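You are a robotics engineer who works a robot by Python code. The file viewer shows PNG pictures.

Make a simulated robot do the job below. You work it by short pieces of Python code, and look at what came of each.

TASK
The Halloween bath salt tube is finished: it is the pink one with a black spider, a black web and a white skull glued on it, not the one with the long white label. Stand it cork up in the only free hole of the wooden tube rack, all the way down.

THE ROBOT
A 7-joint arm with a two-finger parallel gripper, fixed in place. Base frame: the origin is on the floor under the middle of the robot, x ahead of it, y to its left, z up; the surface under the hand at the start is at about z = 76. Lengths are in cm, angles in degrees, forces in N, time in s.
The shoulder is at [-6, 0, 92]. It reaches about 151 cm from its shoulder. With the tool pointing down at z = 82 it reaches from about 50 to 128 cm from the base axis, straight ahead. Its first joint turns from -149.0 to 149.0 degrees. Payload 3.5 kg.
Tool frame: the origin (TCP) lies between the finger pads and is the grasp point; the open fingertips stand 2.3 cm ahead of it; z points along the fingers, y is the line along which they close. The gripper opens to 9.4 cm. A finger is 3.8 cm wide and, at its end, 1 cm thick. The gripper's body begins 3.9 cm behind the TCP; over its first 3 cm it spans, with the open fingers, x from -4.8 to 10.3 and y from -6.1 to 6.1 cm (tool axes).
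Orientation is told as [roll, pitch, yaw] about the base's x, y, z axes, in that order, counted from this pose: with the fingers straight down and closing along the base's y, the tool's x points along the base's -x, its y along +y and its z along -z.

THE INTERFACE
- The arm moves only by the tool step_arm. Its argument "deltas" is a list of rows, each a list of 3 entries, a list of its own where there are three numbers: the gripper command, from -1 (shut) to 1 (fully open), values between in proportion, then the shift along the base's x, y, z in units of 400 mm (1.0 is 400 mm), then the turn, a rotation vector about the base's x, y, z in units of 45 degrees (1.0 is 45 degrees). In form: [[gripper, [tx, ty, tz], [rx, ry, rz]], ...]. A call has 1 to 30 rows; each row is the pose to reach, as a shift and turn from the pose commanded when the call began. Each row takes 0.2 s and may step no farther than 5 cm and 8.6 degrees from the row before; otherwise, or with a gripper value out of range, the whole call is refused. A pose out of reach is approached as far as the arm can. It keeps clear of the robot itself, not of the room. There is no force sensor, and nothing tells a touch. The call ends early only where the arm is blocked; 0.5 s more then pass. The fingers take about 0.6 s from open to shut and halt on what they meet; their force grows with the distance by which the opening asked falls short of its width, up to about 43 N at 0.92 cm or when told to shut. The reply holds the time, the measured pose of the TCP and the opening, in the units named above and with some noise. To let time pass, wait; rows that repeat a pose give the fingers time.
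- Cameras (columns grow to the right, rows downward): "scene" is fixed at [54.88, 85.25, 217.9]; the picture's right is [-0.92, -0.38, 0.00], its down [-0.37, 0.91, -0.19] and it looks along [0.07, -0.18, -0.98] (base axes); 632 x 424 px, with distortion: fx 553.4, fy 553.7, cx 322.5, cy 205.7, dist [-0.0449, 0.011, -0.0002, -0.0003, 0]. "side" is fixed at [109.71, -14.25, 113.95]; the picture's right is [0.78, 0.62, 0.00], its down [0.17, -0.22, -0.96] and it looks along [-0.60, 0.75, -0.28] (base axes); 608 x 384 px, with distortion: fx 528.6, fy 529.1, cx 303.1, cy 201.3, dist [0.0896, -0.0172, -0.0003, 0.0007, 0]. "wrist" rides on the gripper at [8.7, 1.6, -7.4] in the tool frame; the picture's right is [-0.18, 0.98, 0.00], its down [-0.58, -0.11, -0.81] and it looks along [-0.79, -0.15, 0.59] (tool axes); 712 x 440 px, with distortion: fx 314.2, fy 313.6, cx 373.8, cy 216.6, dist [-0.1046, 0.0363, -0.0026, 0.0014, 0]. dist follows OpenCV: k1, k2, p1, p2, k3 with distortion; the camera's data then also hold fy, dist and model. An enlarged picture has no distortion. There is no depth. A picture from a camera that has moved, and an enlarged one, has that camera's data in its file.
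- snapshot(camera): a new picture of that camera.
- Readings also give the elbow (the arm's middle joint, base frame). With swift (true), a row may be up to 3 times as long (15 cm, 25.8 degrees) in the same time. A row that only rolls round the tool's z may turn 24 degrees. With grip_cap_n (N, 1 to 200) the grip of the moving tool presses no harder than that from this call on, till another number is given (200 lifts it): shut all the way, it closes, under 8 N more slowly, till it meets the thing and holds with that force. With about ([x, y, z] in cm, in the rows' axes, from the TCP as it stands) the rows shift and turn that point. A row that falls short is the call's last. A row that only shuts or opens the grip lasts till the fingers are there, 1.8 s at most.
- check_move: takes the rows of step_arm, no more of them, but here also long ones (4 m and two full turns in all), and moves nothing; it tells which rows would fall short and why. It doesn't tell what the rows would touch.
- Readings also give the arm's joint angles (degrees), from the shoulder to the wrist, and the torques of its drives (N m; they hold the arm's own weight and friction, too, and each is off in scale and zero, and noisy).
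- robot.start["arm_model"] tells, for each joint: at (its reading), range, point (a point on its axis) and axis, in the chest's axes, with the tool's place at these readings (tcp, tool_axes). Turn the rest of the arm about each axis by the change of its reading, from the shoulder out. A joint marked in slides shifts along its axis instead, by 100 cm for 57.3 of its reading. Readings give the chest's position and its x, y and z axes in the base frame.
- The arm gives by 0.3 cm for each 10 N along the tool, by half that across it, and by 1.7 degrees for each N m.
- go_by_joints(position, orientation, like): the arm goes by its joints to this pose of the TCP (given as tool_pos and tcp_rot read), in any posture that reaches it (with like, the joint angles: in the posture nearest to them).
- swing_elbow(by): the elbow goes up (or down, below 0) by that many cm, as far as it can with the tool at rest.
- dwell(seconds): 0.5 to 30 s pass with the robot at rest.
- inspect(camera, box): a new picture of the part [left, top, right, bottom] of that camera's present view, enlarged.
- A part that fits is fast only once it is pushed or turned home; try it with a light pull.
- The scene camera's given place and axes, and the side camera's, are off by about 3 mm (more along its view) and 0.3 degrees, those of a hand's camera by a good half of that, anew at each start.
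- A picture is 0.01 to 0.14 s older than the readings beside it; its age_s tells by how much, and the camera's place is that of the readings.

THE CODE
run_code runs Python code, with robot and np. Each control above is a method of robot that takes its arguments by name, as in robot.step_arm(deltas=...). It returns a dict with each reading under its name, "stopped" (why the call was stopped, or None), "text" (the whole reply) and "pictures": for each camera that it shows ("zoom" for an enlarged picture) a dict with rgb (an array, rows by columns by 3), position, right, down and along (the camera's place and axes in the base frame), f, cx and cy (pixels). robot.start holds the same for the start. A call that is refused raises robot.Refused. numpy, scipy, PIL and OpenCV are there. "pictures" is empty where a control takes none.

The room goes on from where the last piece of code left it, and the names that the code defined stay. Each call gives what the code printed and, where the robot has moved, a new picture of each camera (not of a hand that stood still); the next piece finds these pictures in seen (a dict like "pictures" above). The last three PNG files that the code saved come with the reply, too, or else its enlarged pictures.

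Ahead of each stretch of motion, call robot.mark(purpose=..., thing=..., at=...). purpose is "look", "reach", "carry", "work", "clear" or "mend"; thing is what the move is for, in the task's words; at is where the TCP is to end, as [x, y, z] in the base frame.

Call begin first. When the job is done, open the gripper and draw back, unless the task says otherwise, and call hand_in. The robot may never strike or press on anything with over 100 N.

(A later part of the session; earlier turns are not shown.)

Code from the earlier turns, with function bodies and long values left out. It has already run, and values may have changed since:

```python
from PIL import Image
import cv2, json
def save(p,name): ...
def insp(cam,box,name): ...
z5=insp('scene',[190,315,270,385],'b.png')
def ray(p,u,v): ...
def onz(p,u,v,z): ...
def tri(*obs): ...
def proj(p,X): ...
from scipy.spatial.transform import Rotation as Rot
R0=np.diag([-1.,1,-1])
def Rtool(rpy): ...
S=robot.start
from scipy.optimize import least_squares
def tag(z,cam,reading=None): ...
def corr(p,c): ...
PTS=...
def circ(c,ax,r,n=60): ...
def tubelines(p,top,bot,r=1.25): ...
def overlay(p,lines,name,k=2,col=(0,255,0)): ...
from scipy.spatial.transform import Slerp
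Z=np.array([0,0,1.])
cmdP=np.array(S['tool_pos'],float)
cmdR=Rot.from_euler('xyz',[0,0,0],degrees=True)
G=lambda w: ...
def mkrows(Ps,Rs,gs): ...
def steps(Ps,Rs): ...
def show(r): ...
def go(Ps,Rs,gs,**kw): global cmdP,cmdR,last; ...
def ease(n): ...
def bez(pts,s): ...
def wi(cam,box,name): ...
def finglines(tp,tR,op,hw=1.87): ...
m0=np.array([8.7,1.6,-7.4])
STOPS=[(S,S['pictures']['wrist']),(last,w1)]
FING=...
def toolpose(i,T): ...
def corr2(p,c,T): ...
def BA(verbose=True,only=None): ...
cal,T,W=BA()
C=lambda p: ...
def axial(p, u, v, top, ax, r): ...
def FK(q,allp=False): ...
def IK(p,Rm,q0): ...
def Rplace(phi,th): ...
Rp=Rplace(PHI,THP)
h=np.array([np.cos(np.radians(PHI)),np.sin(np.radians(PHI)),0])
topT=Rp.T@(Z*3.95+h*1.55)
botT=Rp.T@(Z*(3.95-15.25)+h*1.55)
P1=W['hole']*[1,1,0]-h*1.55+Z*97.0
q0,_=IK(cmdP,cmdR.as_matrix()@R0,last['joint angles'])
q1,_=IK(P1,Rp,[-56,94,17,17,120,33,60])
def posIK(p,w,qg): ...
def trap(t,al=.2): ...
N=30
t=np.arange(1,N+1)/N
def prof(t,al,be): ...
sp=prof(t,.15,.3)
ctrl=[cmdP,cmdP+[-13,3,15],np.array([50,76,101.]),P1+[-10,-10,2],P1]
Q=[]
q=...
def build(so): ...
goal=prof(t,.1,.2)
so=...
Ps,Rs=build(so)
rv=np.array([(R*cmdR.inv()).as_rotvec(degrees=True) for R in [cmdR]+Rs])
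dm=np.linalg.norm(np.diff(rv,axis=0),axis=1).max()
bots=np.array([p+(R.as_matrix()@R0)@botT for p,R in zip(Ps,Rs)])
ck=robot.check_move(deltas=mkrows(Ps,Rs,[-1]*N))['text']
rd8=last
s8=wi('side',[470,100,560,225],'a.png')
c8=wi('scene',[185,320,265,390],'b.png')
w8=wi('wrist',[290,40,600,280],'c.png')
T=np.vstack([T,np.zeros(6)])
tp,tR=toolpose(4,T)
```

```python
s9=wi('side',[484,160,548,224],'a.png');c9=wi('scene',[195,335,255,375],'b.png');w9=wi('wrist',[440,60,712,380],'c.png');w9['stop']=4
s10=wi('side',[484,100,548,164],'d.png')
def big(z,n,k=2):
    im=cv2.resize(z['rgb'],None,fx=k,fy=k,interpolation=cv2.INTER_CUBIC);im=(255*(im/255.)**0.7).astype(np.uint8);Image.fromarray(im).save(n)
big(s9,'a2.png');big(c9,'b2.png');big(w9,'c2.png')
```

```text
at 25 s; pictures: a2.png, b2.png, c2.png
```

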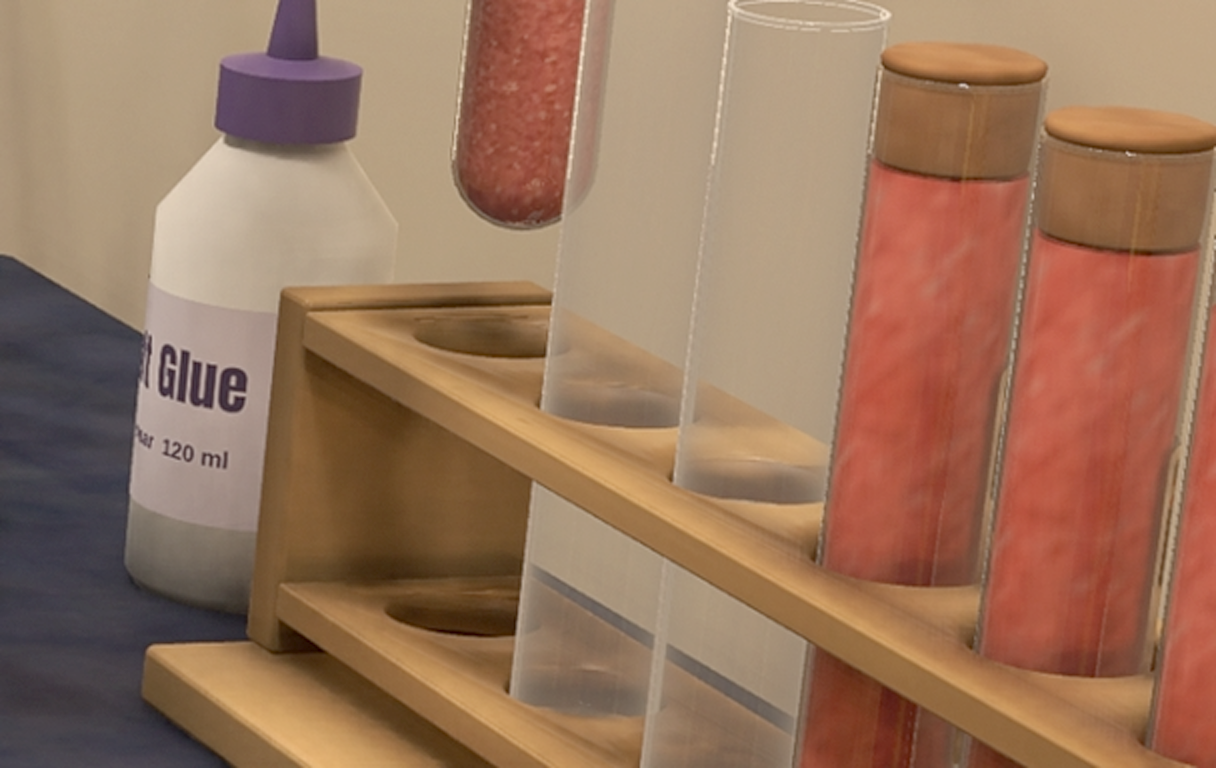

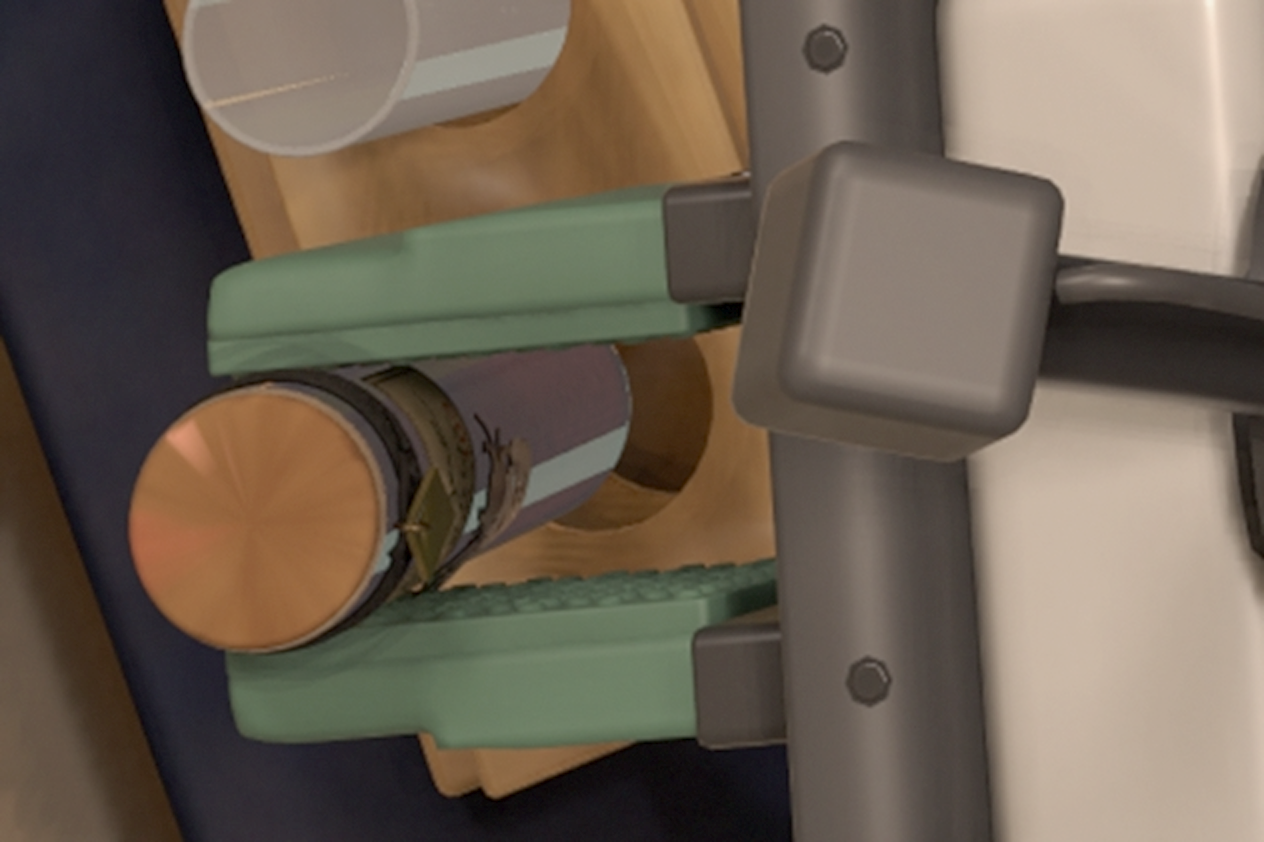

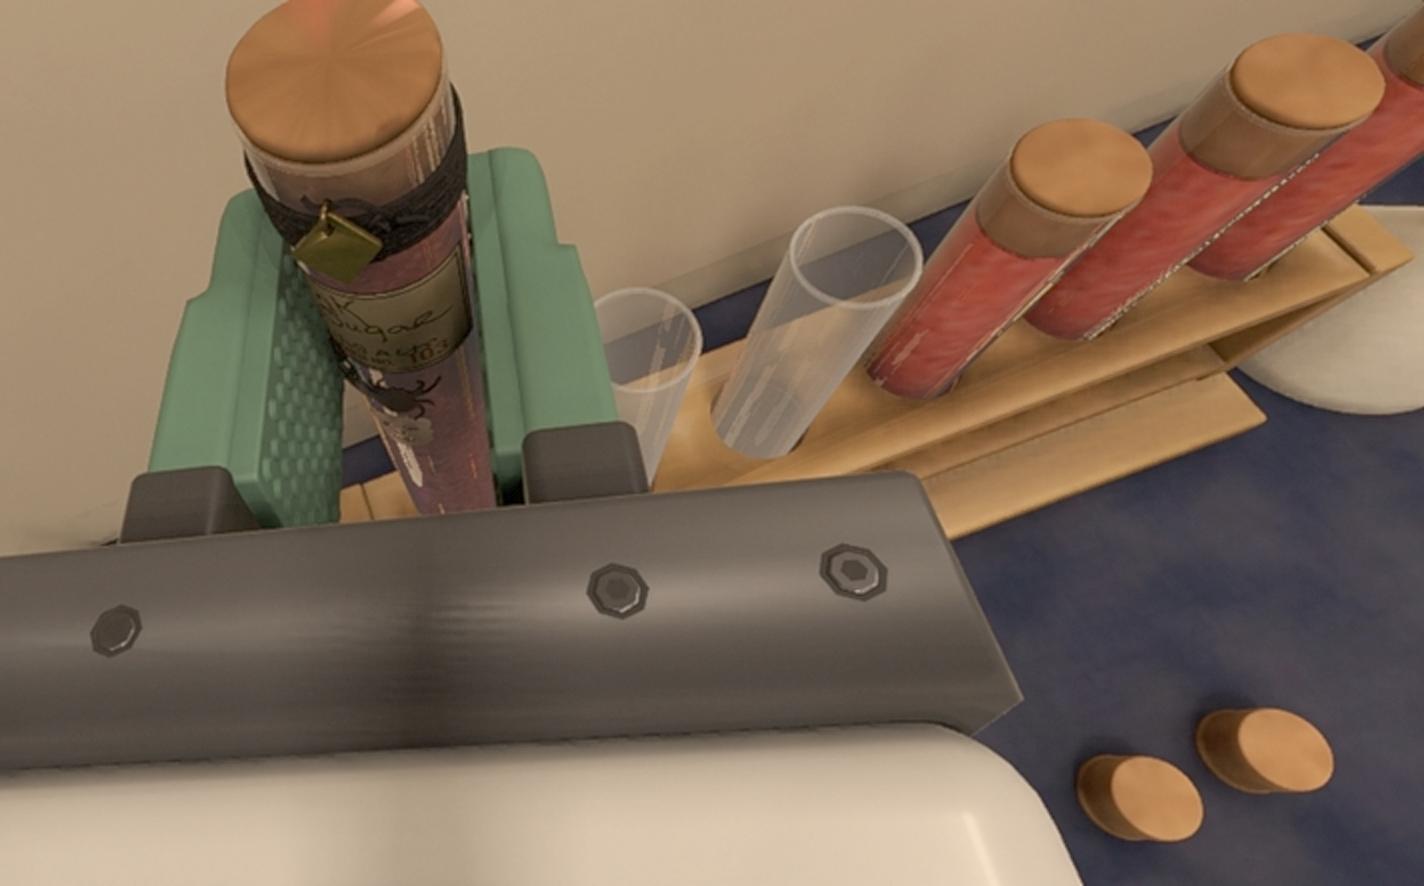

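```python
H=lambda u,v:(u/2-.25,v/2-.25)
for n,uv in dict(cl1=(644,340),cl2=(856,257),c3=(1082,167),c2=(1308,80),lc2=(1157,798),lc1=(1285,750)).items(): PTS[n].append((w9,*H(*uv)))
PTS['hole']=[(z5,275.5,236),(s9,*H(493,337))]
PTS['ctop']=[(c9,*H(254,520)),(s8,*H(613,54)),(w8,*H(375,157))]
for z in(s8,c8,s9,c9,s10): z['stop']=4
FING+=[(c9,1,1,1.21,*H(210,374)),(w9,1,1,1.21,*H(462,155))][:1]
cal,T,W=BA(False);C=lambda p:corr2(p,cal,T);print(cal,T[4],W['hole'],W['ctop'],W['cl1'],W['c3'])
tp,tR=toolpose(4,T);print('tool',tp,Rot.from_matrix(tR@Rp.T).as_rotvec(degrees=True))
def ldist(p,uv,A,B):
    o,d=ray(C(p),*uv);n=np.cross(d,B-A);n/=np.linalg.norm(n);return abs((A-o)@n)
def pdist(p,uv,A):
    o,d=ray(C(p),*uv);return np.linalg.norm(np.cross(A-o,d))
sph=[(s9,H(452,160)),(s9,H(522,229)),(s9,H(596,165)),(s9,H(472,209)),(c9,H(632,405)),(c9,H(612,345)),(c9,H(610,470))]
sil=[(s9,H(467,0)),(s9,H(614,0)),(c9,H(550,522)),(c9,H(480,556))]
def f(x):
    B=x[:3];r_=x[3];A=W['ctop'];return np.array([pdist(p,uv,B)-r_ for p,uv in sph]+[ldist(p,uv,A,B)-r_ for p,uv in sil]+[(r_-1.25)*2])
s=least_squares(f,[73.6,103.2,87.3,1.25]);Bc=s.x[:3];print('sphere centre',s.x,f(s.x))
u=(W['ctop']-Bc)/np.linalg.norm(W['ctop']-Bc);print('axis',u*57.3,'len',np.linalg.norm(W['ctop']-Bc)+1.25)
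rim=[(c9,H(712,405)),(c9,H(600,531)),(c9,H(683,490)),(c9,H(694,340)),(z5,(241,236)),(z5,(275,201)),(z5,(310,236)),(z5,(276,271.5)),(s9,H(414,333)),(s9,H(495,357))]
def g(x): return np.array([np.linalg.norm(onz(C(p),*uv,x[2])[:2]-x[:2])-x[3] for p,uv in rim[:8]]+[ldist(s9,H(414,333),x[:3],x[:3]+Z)-x[3],(x[2]-W['hole'][2])])
s=least_squares(g,[*W['hole'],1.39]);hole=s.x[:3];print('hole',s.x,g(s.x))
print('lower hole',tri((C(s9),*H(464,616)),(C(z5),299.5,230)))
print('axis at hole',Bc+u*(hole[2]-Bc[2])/u[2]-hole,'sphere-hole',Bc-hole)
for z,n in((s9,'a2.png'),(c9,'b2.png'),(w8,'c2.png')):
    overlay(C(z),tubelines(C(z),W['ctop'],Bc-u*1.25)+[circ(hole,Z,s.x[3]),circ(hole-Z*5,Z,s.x[3])],n)
```

```text
[[-0.11  0.1   0.09 -0.07 -0.27  0.04]
 [ 0.08 -0.08  0.06  0.12 -0.12  0.08]
 [-0.19  0.05 -0.2   0.03 -0.    0.11]] [-0.04 -0.11 -0.02  0.06 -0.04 -0.02] [ 73.55 103.36  83.99] [ 73.76 103.26 101.41] [76.86 99.92 92.15] [83.63 93.06 92.24]
tool [ 72.26 102.47  97.33] [-0.02 -0.08  0.19]
sphere centre [ 73.82 103.26  87.37   1.24] [-0.01  0.   -0.02  0.    0.01 -0.01 -0.03  0.01 -0.01 -0.    0.01 -0.02]
axis [-0.26 -0.   57.3 ] len 15.288477824969931
hole [ 73.53 103.37  83.98   1.35] [-0.01 -0.01  0.02 -0.01  0.    0.    0.02 -0.01 -0.02 -0.  ]
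lower hole (array([ 73.5 , 103.5 ,  78.56]), [0.04, 0.04])
axis at hole [ 0.31 -0.1   0.  ] sphere-hole [ 0.29 -0.11  3.39]
at 25 s; pictures: a2.png, b2.png, c2.png
```

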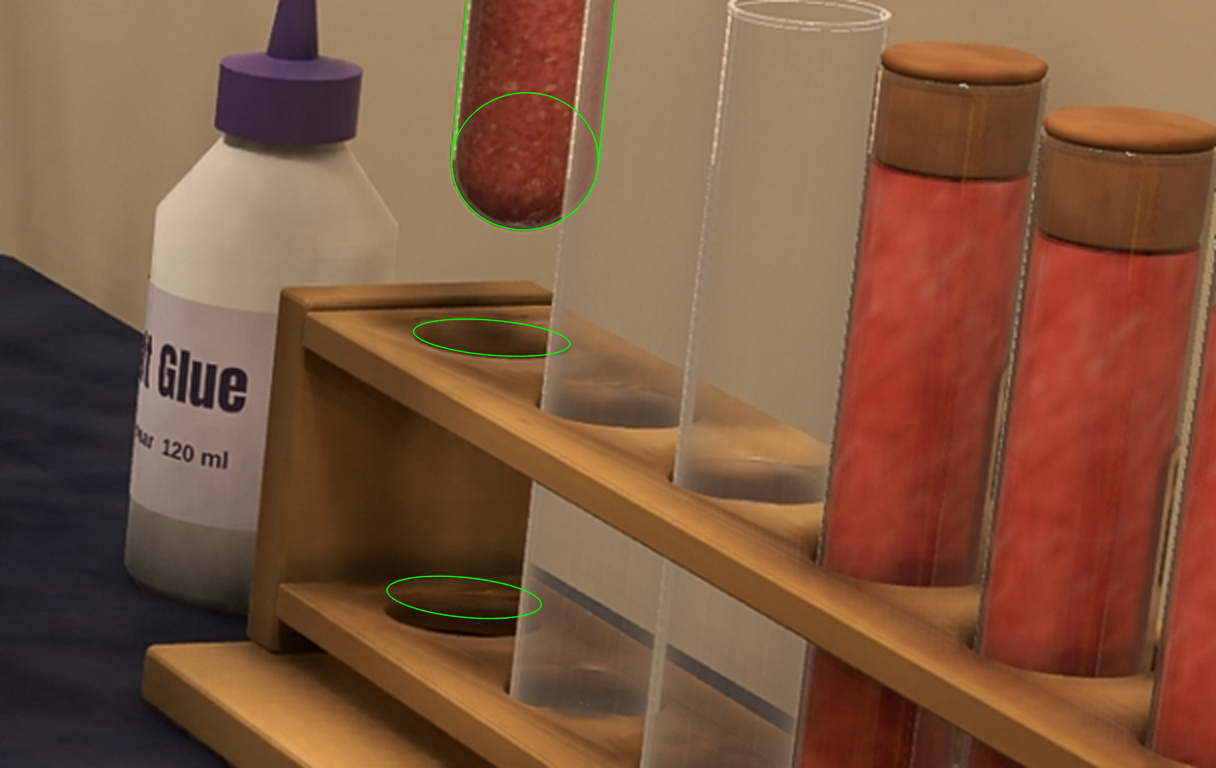

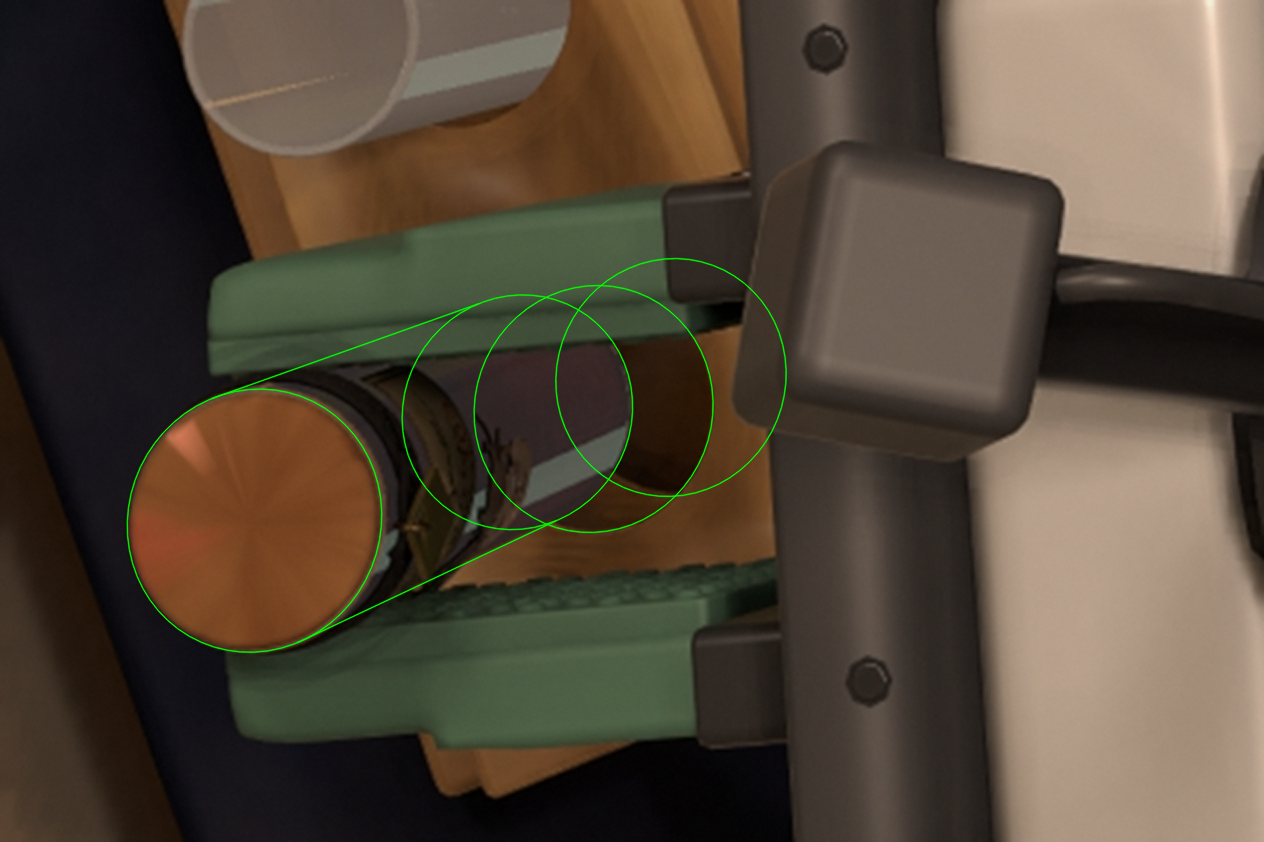

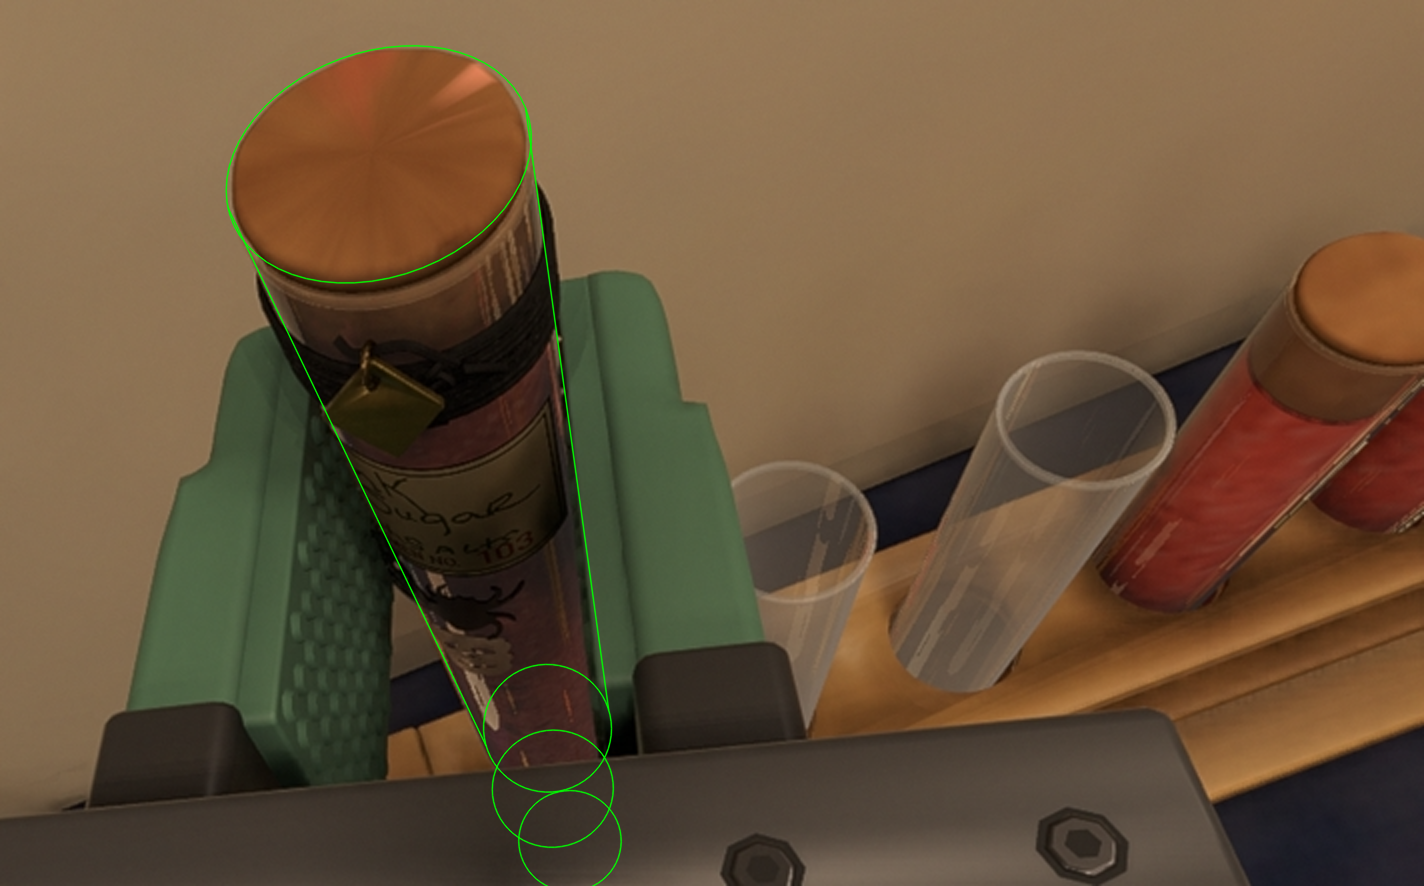

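```python
P0=cmdP.copy();d=np.array([-0.245,0.11,0]);Rn=Rot.from_euler('y',0.26,degrees=True)*cmdR
sl=Slerp([0,1],Rot.concatenate([cmdR,Rn]));ss=ease(5)
r=go([P0+d*min(1,1.8*s)-Z*2.55*s for s in ss],[sl(min(1,1.8*s)) for s in ss],[-1]*5)
s11=wi('side',[484,160,548,224],'a.png');c11=wi('scene',[195,335,255,375],'b.png');s12=wi('side',[484,110,548,174],'d.png')
top=W['ctop']+[-0.23,0.11,-2.55];B=Bc+[-0.29,0.11,-2.55]
for z,n in((s11,'a2.png'),(c11,'b2.png'),(s12,'c2.png')):
    zz=dict(C(z));zz['rgb']=(255*(z['rgb']/255.)**0.7).astype(np.uint8)
    overlay(zz,tubelines(zz,top,B-Z*1.25)+[circ(hole,Z,1.35)],n)
```

```text
{'stopped': None, 'time_s': 26.0, 'tool_pos': [72.11, 102.54, 94.64], 'tcp_rot': [0.4, 77.4, -151.4], 'opening': 2.42, 'joint angles': [-56.2, 93.4, 17.1, 17.3, 120.3, 32.1, 62.0], 'joint torques': [-3.95, 44.7, 2.87, 1.46, -0.4, -1.1, -0.25]}
at 26 s; pictures: scene, wrist, side, a2.png, b2.png, c2.png
```

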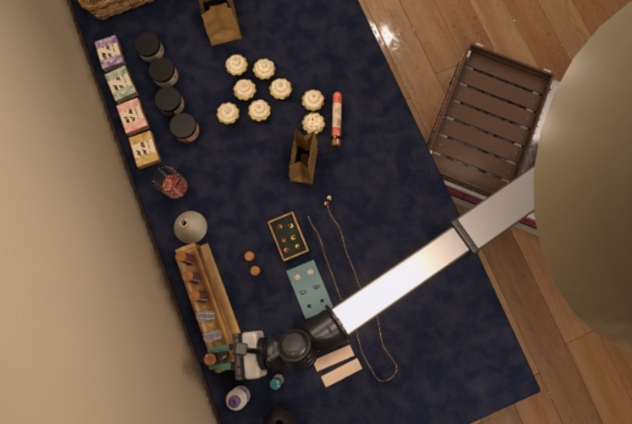

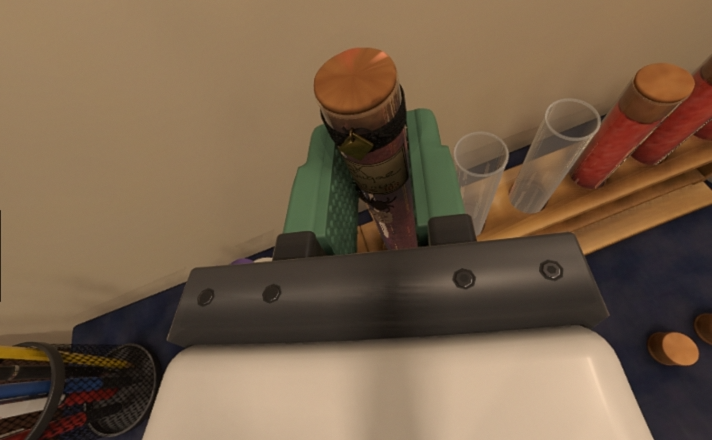

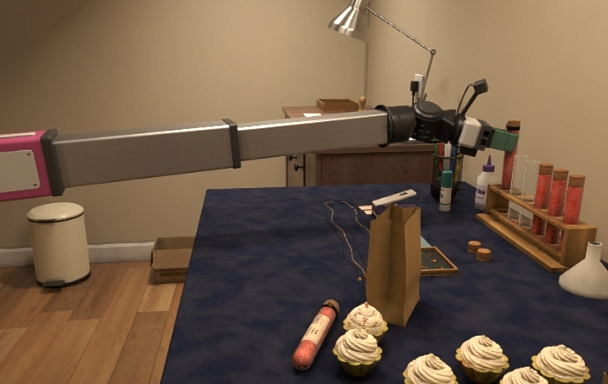

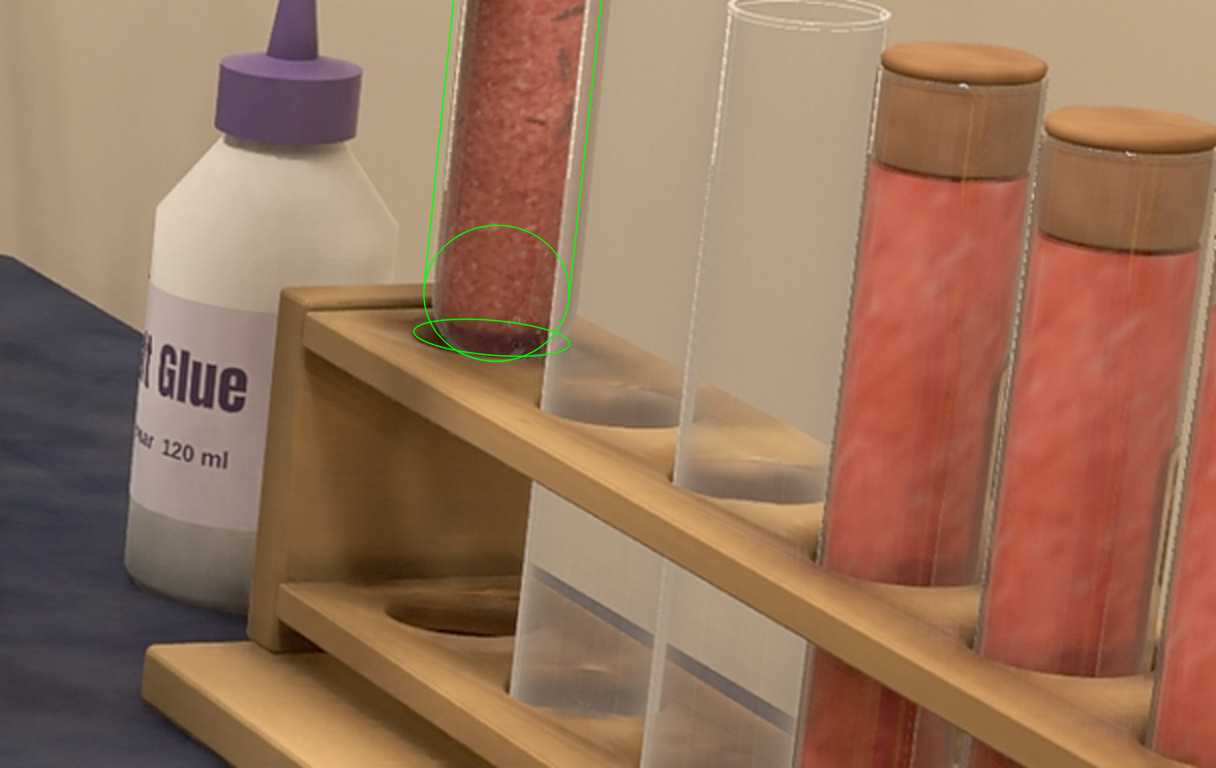

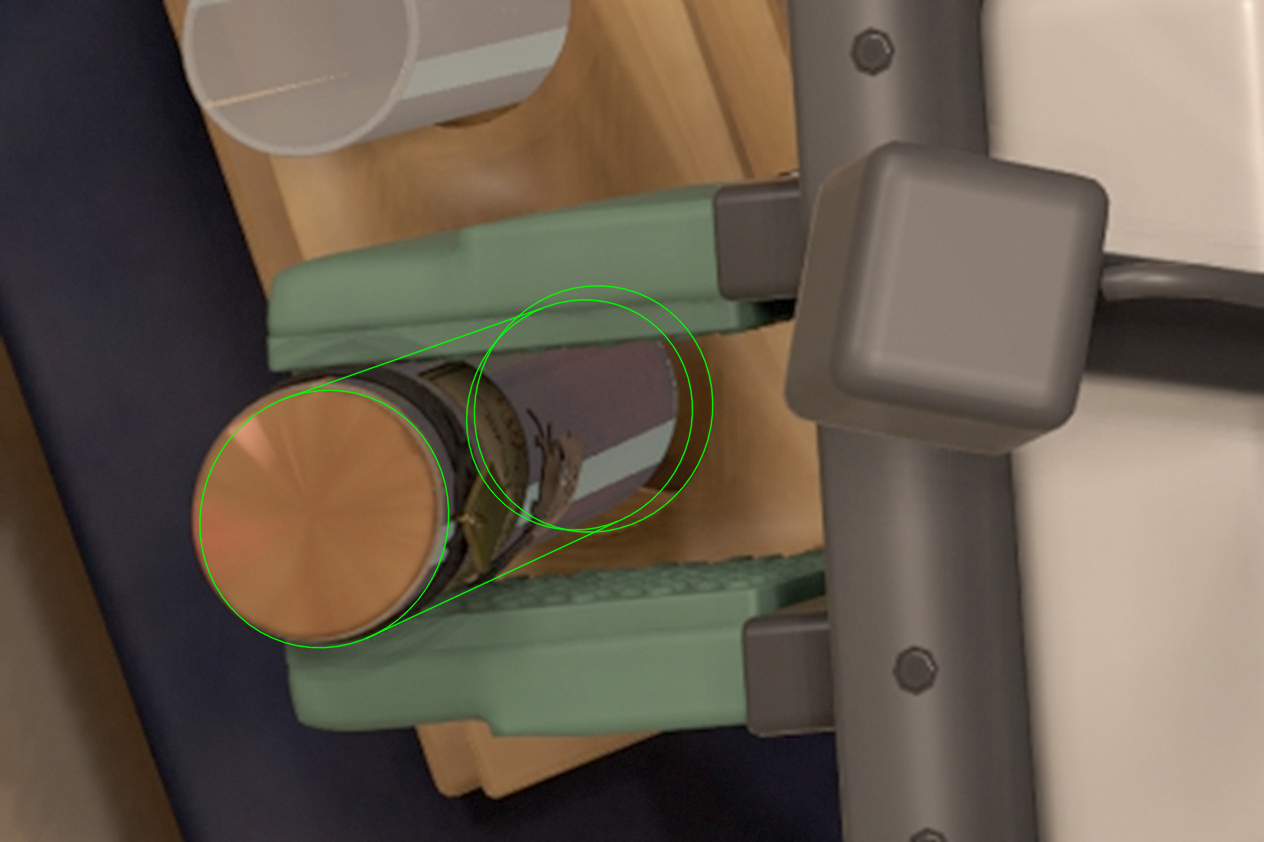

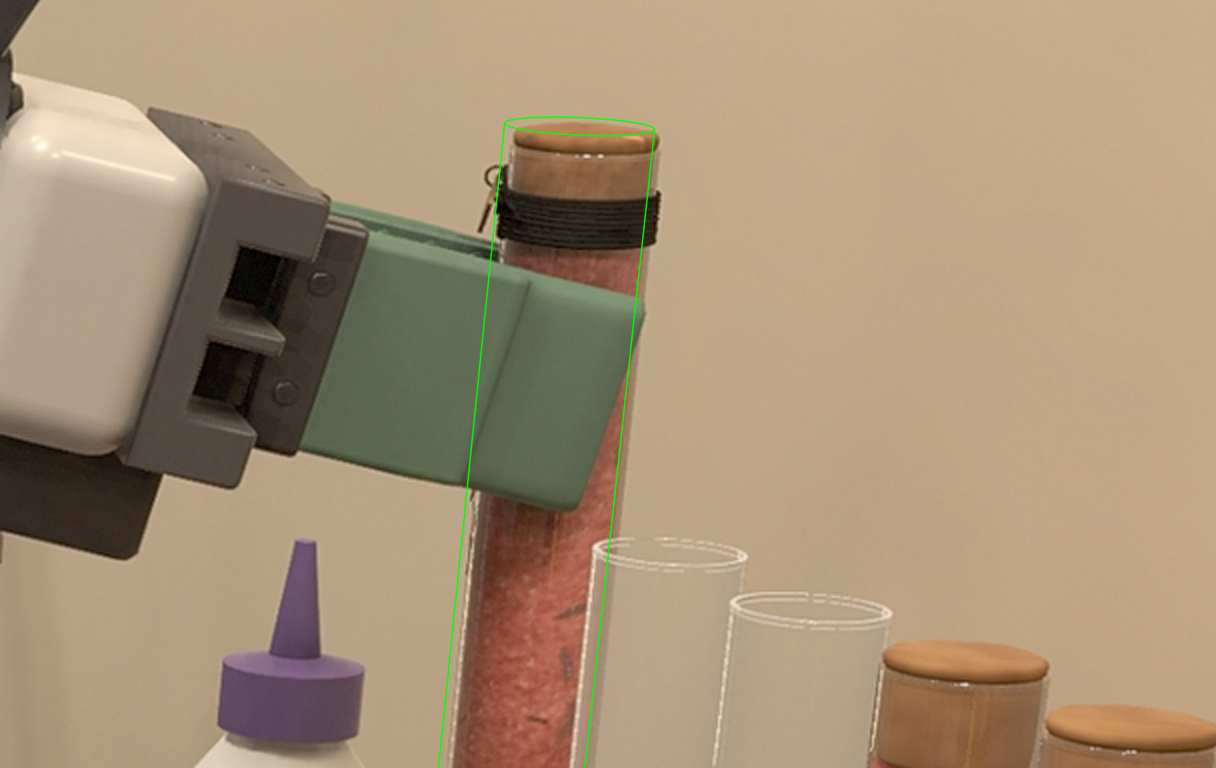

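```python
P0=cmdP.copy();d=np.array([-0.15,0.04,0]);Rn=Rot.from_euler('y',0.15,degrees=True)*cmdR
sl=Slerp([0,1],Rot.concatenate([cmdR,Rn]));ss=ease(11)
k=[.6,1]+[1]*9
r=go([P0+d*kk-Z*6.35*s for s,kk in zip(ss,k)],[sl(kk) for kk in k],[-1]*11)
s13=wi('side',[470,135,560,225],'a.png');c13=wi('scene',[195,335,255,375],'b.png');s14=wi('side',[478,175,542,239],'d.png')
top=np.r_[hole[:2],92.3]
for z,n in((s13,'a2.png'),(c13,'b2.png'),(s14,'c2.png')):
    zz=dict(C(z));zz['rgb']=(255*(z['rgb']/255.)**0.7).astype(np.uint8)
    overlay(zz,tubelines(zz,top,top-Z*15.29)+[circ(hole,Z,1.35)],n)
```

```text
{'stopped': None, 'time_s': 28.5, 'tool_pos': [71.92, 102.61, 88.4], 'tcp_rot': [0.3, 76.9, -151.6], 'opening': 2.42, 'joint angles': [-56.3, 90.3, 17.0, 17.2, 116.7, 30.9, 66.6], 'joint torques': [-4.01, 45.21, 0.16, -0.26, -0.53, -1.06, -0.2]}
at 29 s; pictures: scene, wrist, side, a2.png, b2.png, c2.png
```

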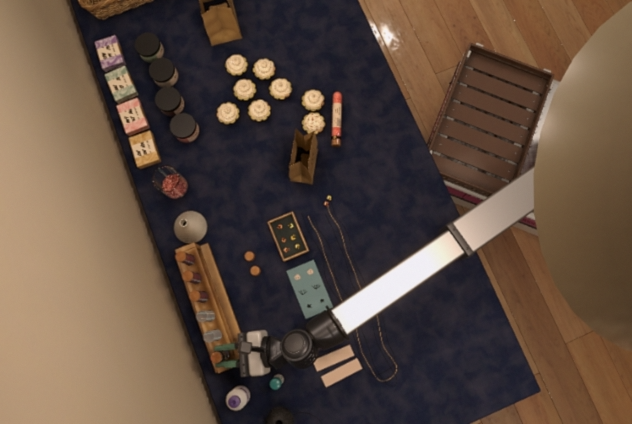

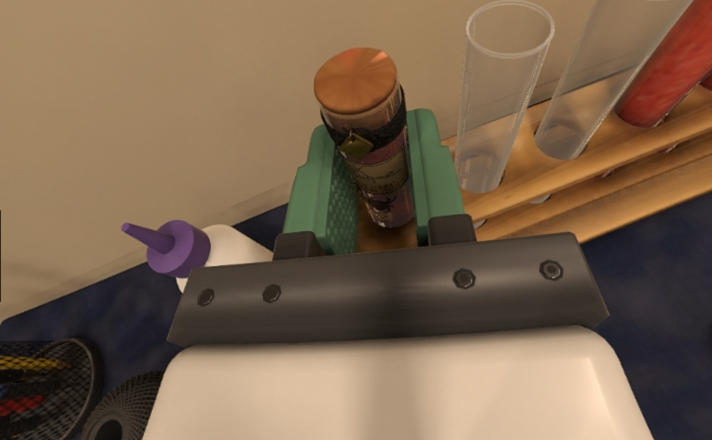

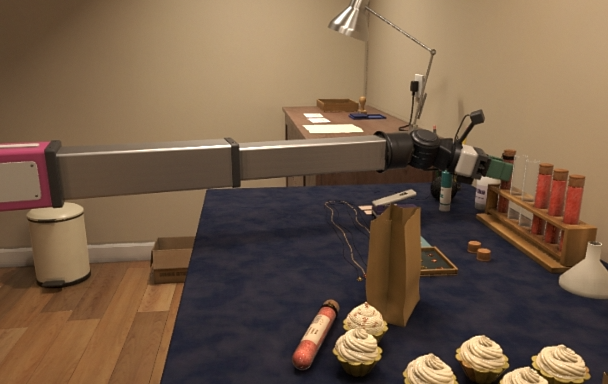

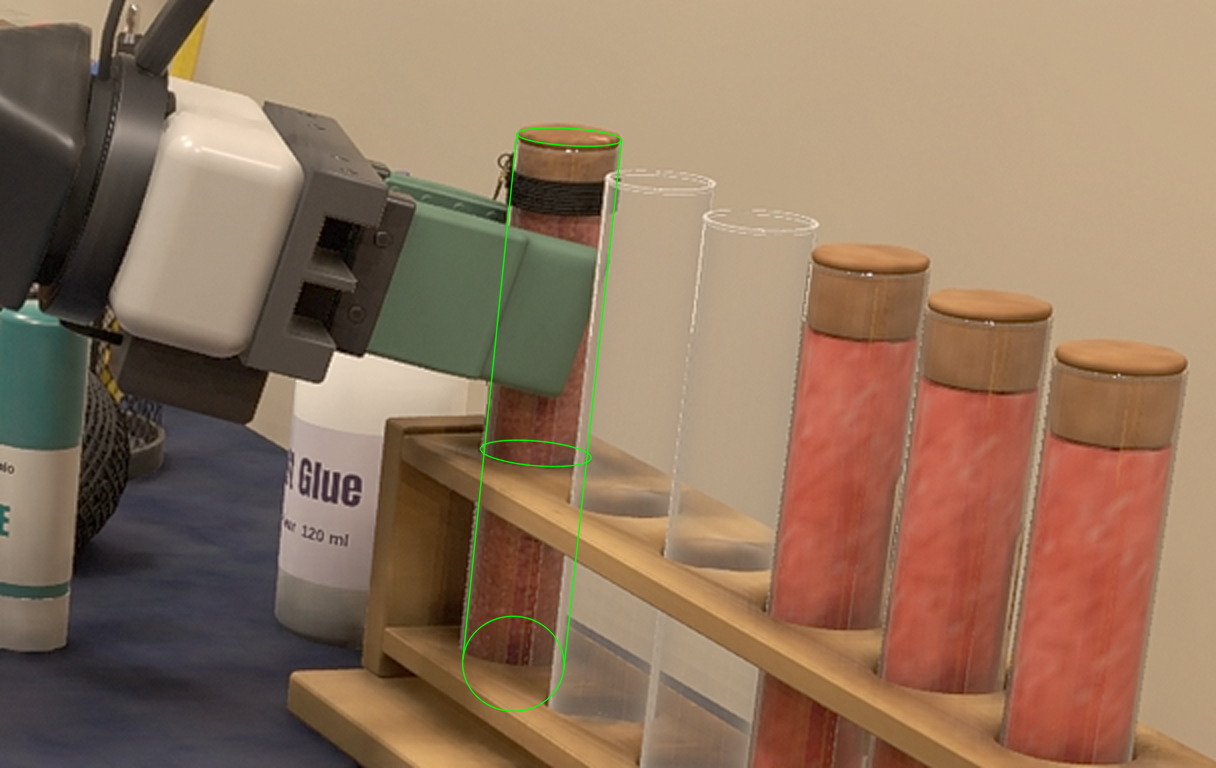

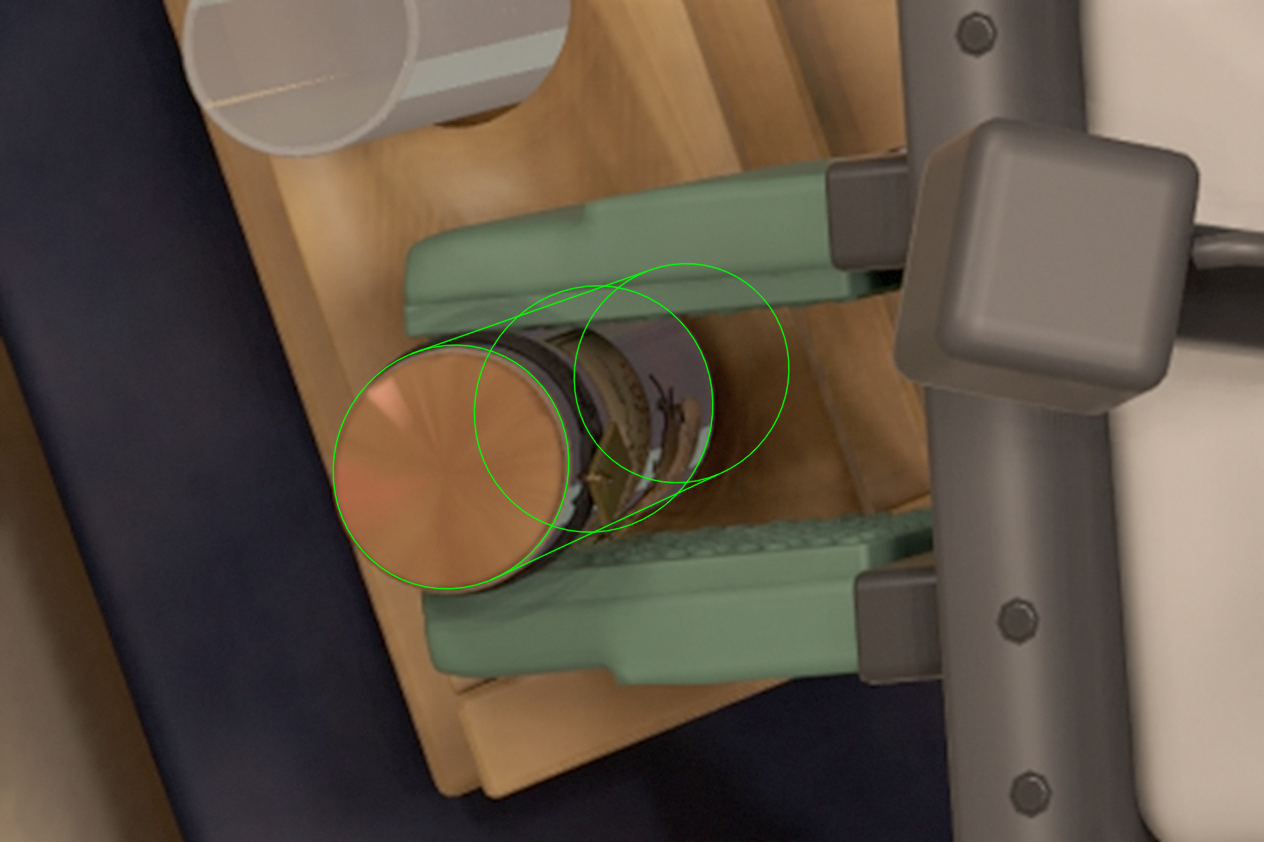

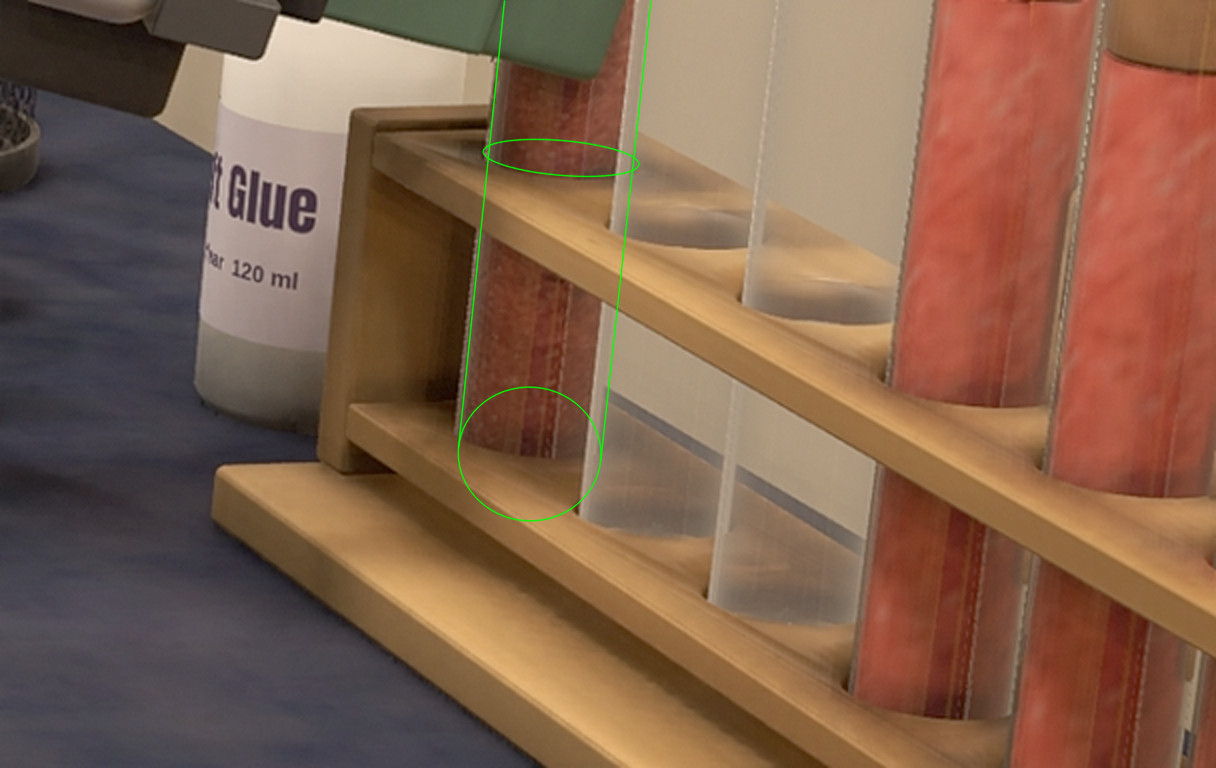

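```python
r=go([cmdP-Z*0.13],[cmdR],[-1])
P0=cmdP.copy();end=P0-h*13+Z*9
robot.mark(purpose='clear',thing='Halloween bath salt tube',at=[float(x) for x in end])
r=go([P0],[cmdR],[G(3.5)])
if r['opening']>3.2:
    ss=ease(11);Ps=[bez([P0,P0-h*7+Z*1.2,end],s) for s in ss]
    gs=[G(3.5+5.9*np.clip((-(p-P0)@h-5.5)/5,0,1)) for p in Ps]
    r=go(Ps,[cmdR]*11,gs)
s15=wi('side',[470,135,608,260],'a.png');c15=wi('scene',[165,235,275,385],'b.png');w15=wi('wrist',[250,0,560,260],'c.png')
```

```text
{'stopped': None, 'time_s': 29.0, 'tool_pos': [71.92, 102.6, 88.37], 'tcp_rot': [0.3, 76.9, -151.6], 'opening': 2.42, 'joint angles': [-56.3, 90.2, 17.0, 17.2, 116.7, 30.9, 66.6], 'joint torques': [-3.99, 42.73, 0.25, -0.4, -0.38, -0.92, -0.28]}
{'stopped': None, 'time_s': 29.7, 'tool_pos': [71.93, 102.69, 88.16], 'tcp_rot': [-1.7, 76.9, -153.5], 'opening': 3.53, 'joint angles': [-56.2, 90.2, 17.0, 17.2, 116.6, 30.7, 67.1], 'joint torques': [-4.41, 44.29, -0.01, -0.24, -0.35, -0.96, -0.28]}
{'stopped': None, 'time_s': 32.3, 'tool_pos': [60.36, 96.6, 97.22], 'tcp_rot': [-0.9, 76.8, -152.7], 'opening': 9.39, 'joint angles': [-59.8, 95.2, 13.9, 14.1, 120.6, 36.3, 61.9], 'joint torques': [-3.91, 39.01, 3.72, 2.59, -0.27, -1.03, -0.27]}
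at 32 s; pictures: scene, wrist, side, a.png, b.png, c.png
```

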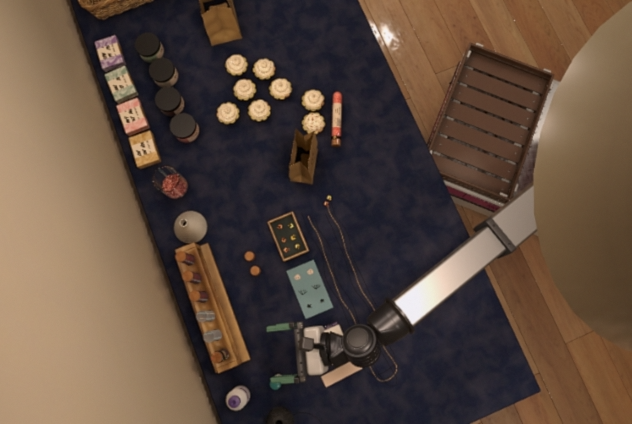

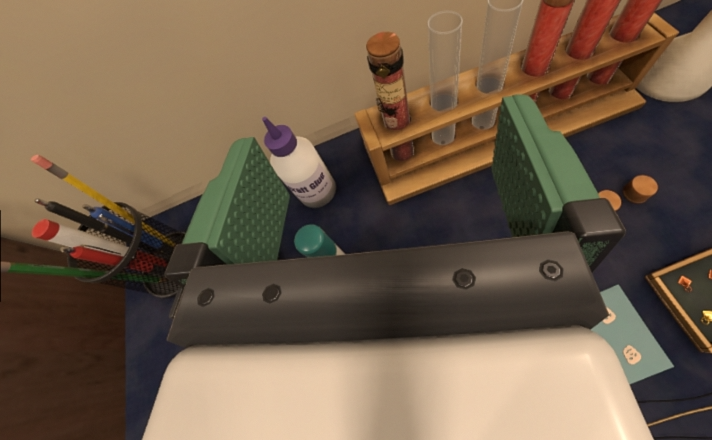

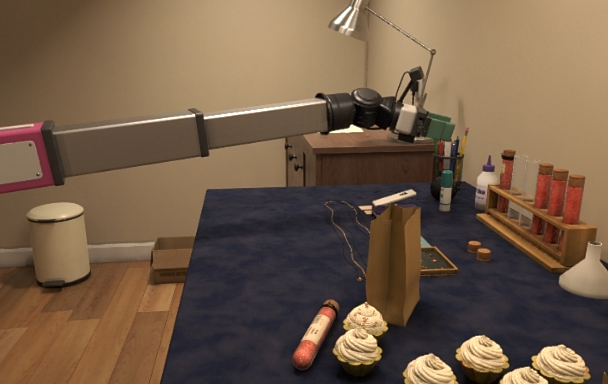

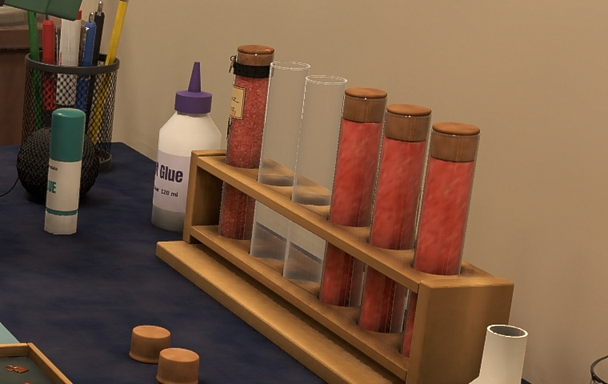

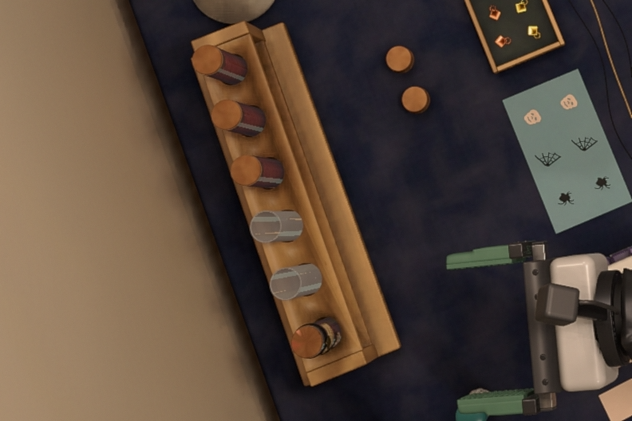

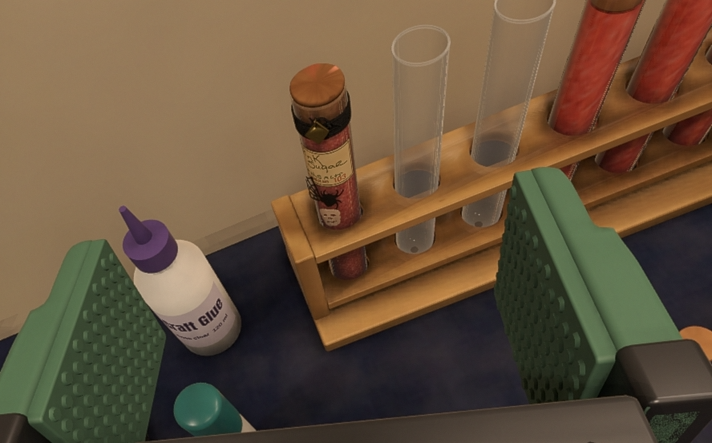

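```python
tH=tri((C(c15),308,342),(C(s15),256,49));t3=tri((C(c15),244,170),(C(s15),366,92));t2=tri((C(c15),225,115),(C(s15),409,108));t1=tri((C(c15),206,59),(C(s15),456,128))
print(tH,t3,t2,t1,'tip z',tH[0][2]-15.29,'rack floor',W['bc'][2])
for cam in('scene','side'):
    A=S['pictures'][cam]['rgb'].astype(float);B=robot.snapshot(camera=cam)['pictures'][cam]['rgb'].astype(float)
    D=np.clip(np.abs(cv2.GaussianBlur(A,(3,3),0)-cv2.GaussianBlur(B,(3,3),0))*4,0,255).astype(np.uint8)
    Image.fromarray(cv2.resize(D,None,fx=1.6,fy=1.6)).save('d_%s.png'%cam)
```

```text
(array([ 73.41, 103.34,  92.28]), [0.05, 0.05]) (array([83.64, 93.07, 92.29]), [0.04, 0.04]) (array([86.94, 89.66, 92.34]), [0.01, 0.01]) (array([90.31, 86.13, 92.28]), [0.02, 0.02]) tip z 76.98693822878258 rack floor 76.959523111878
at 32 s; pictures: d_scene.png, d_side.png
```

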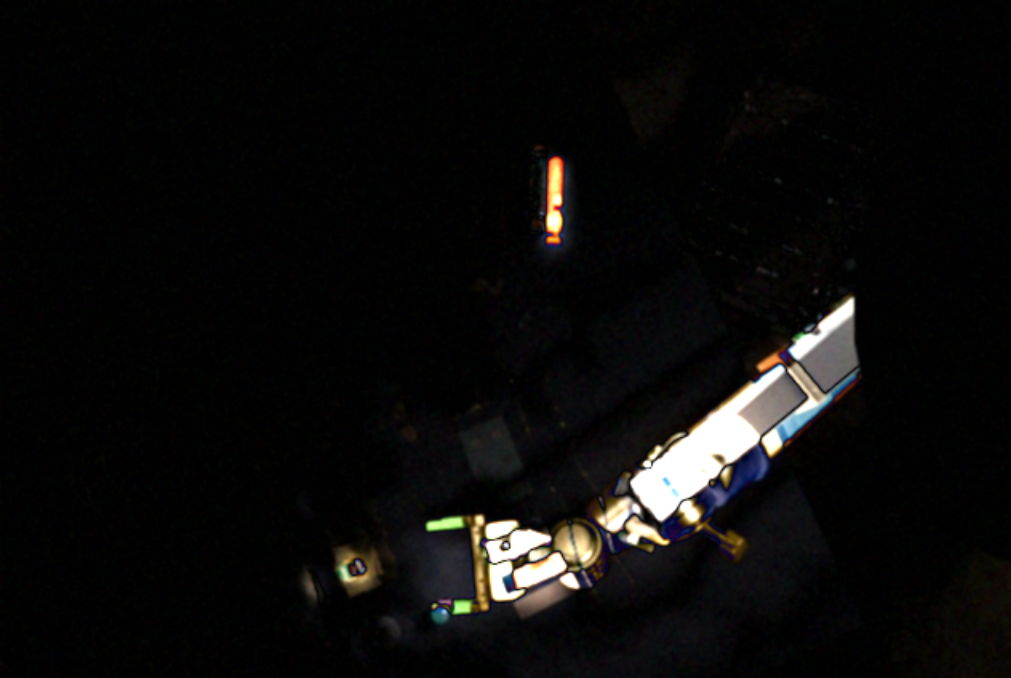

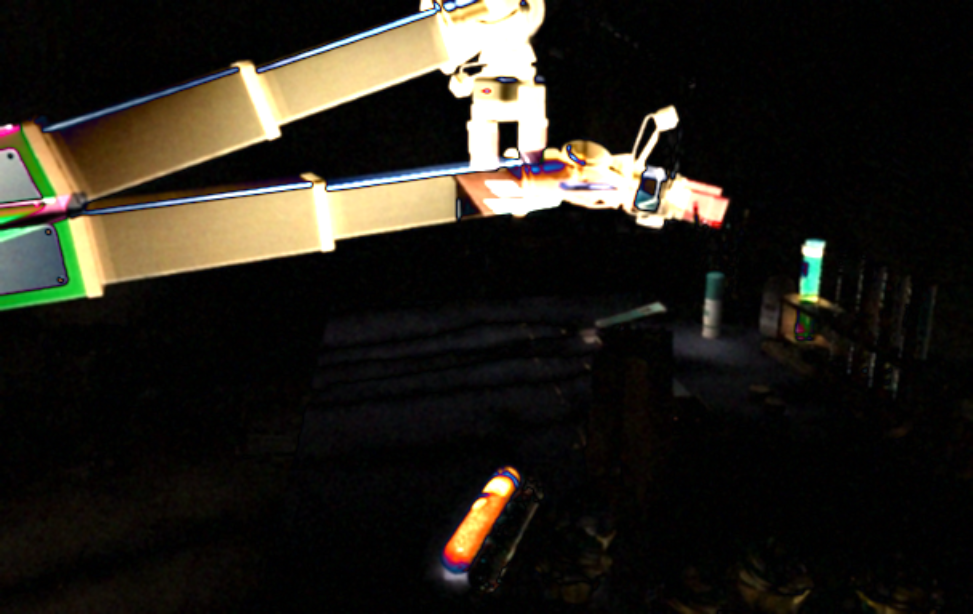

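Request:
hand_in()

```text
Handed in.
```

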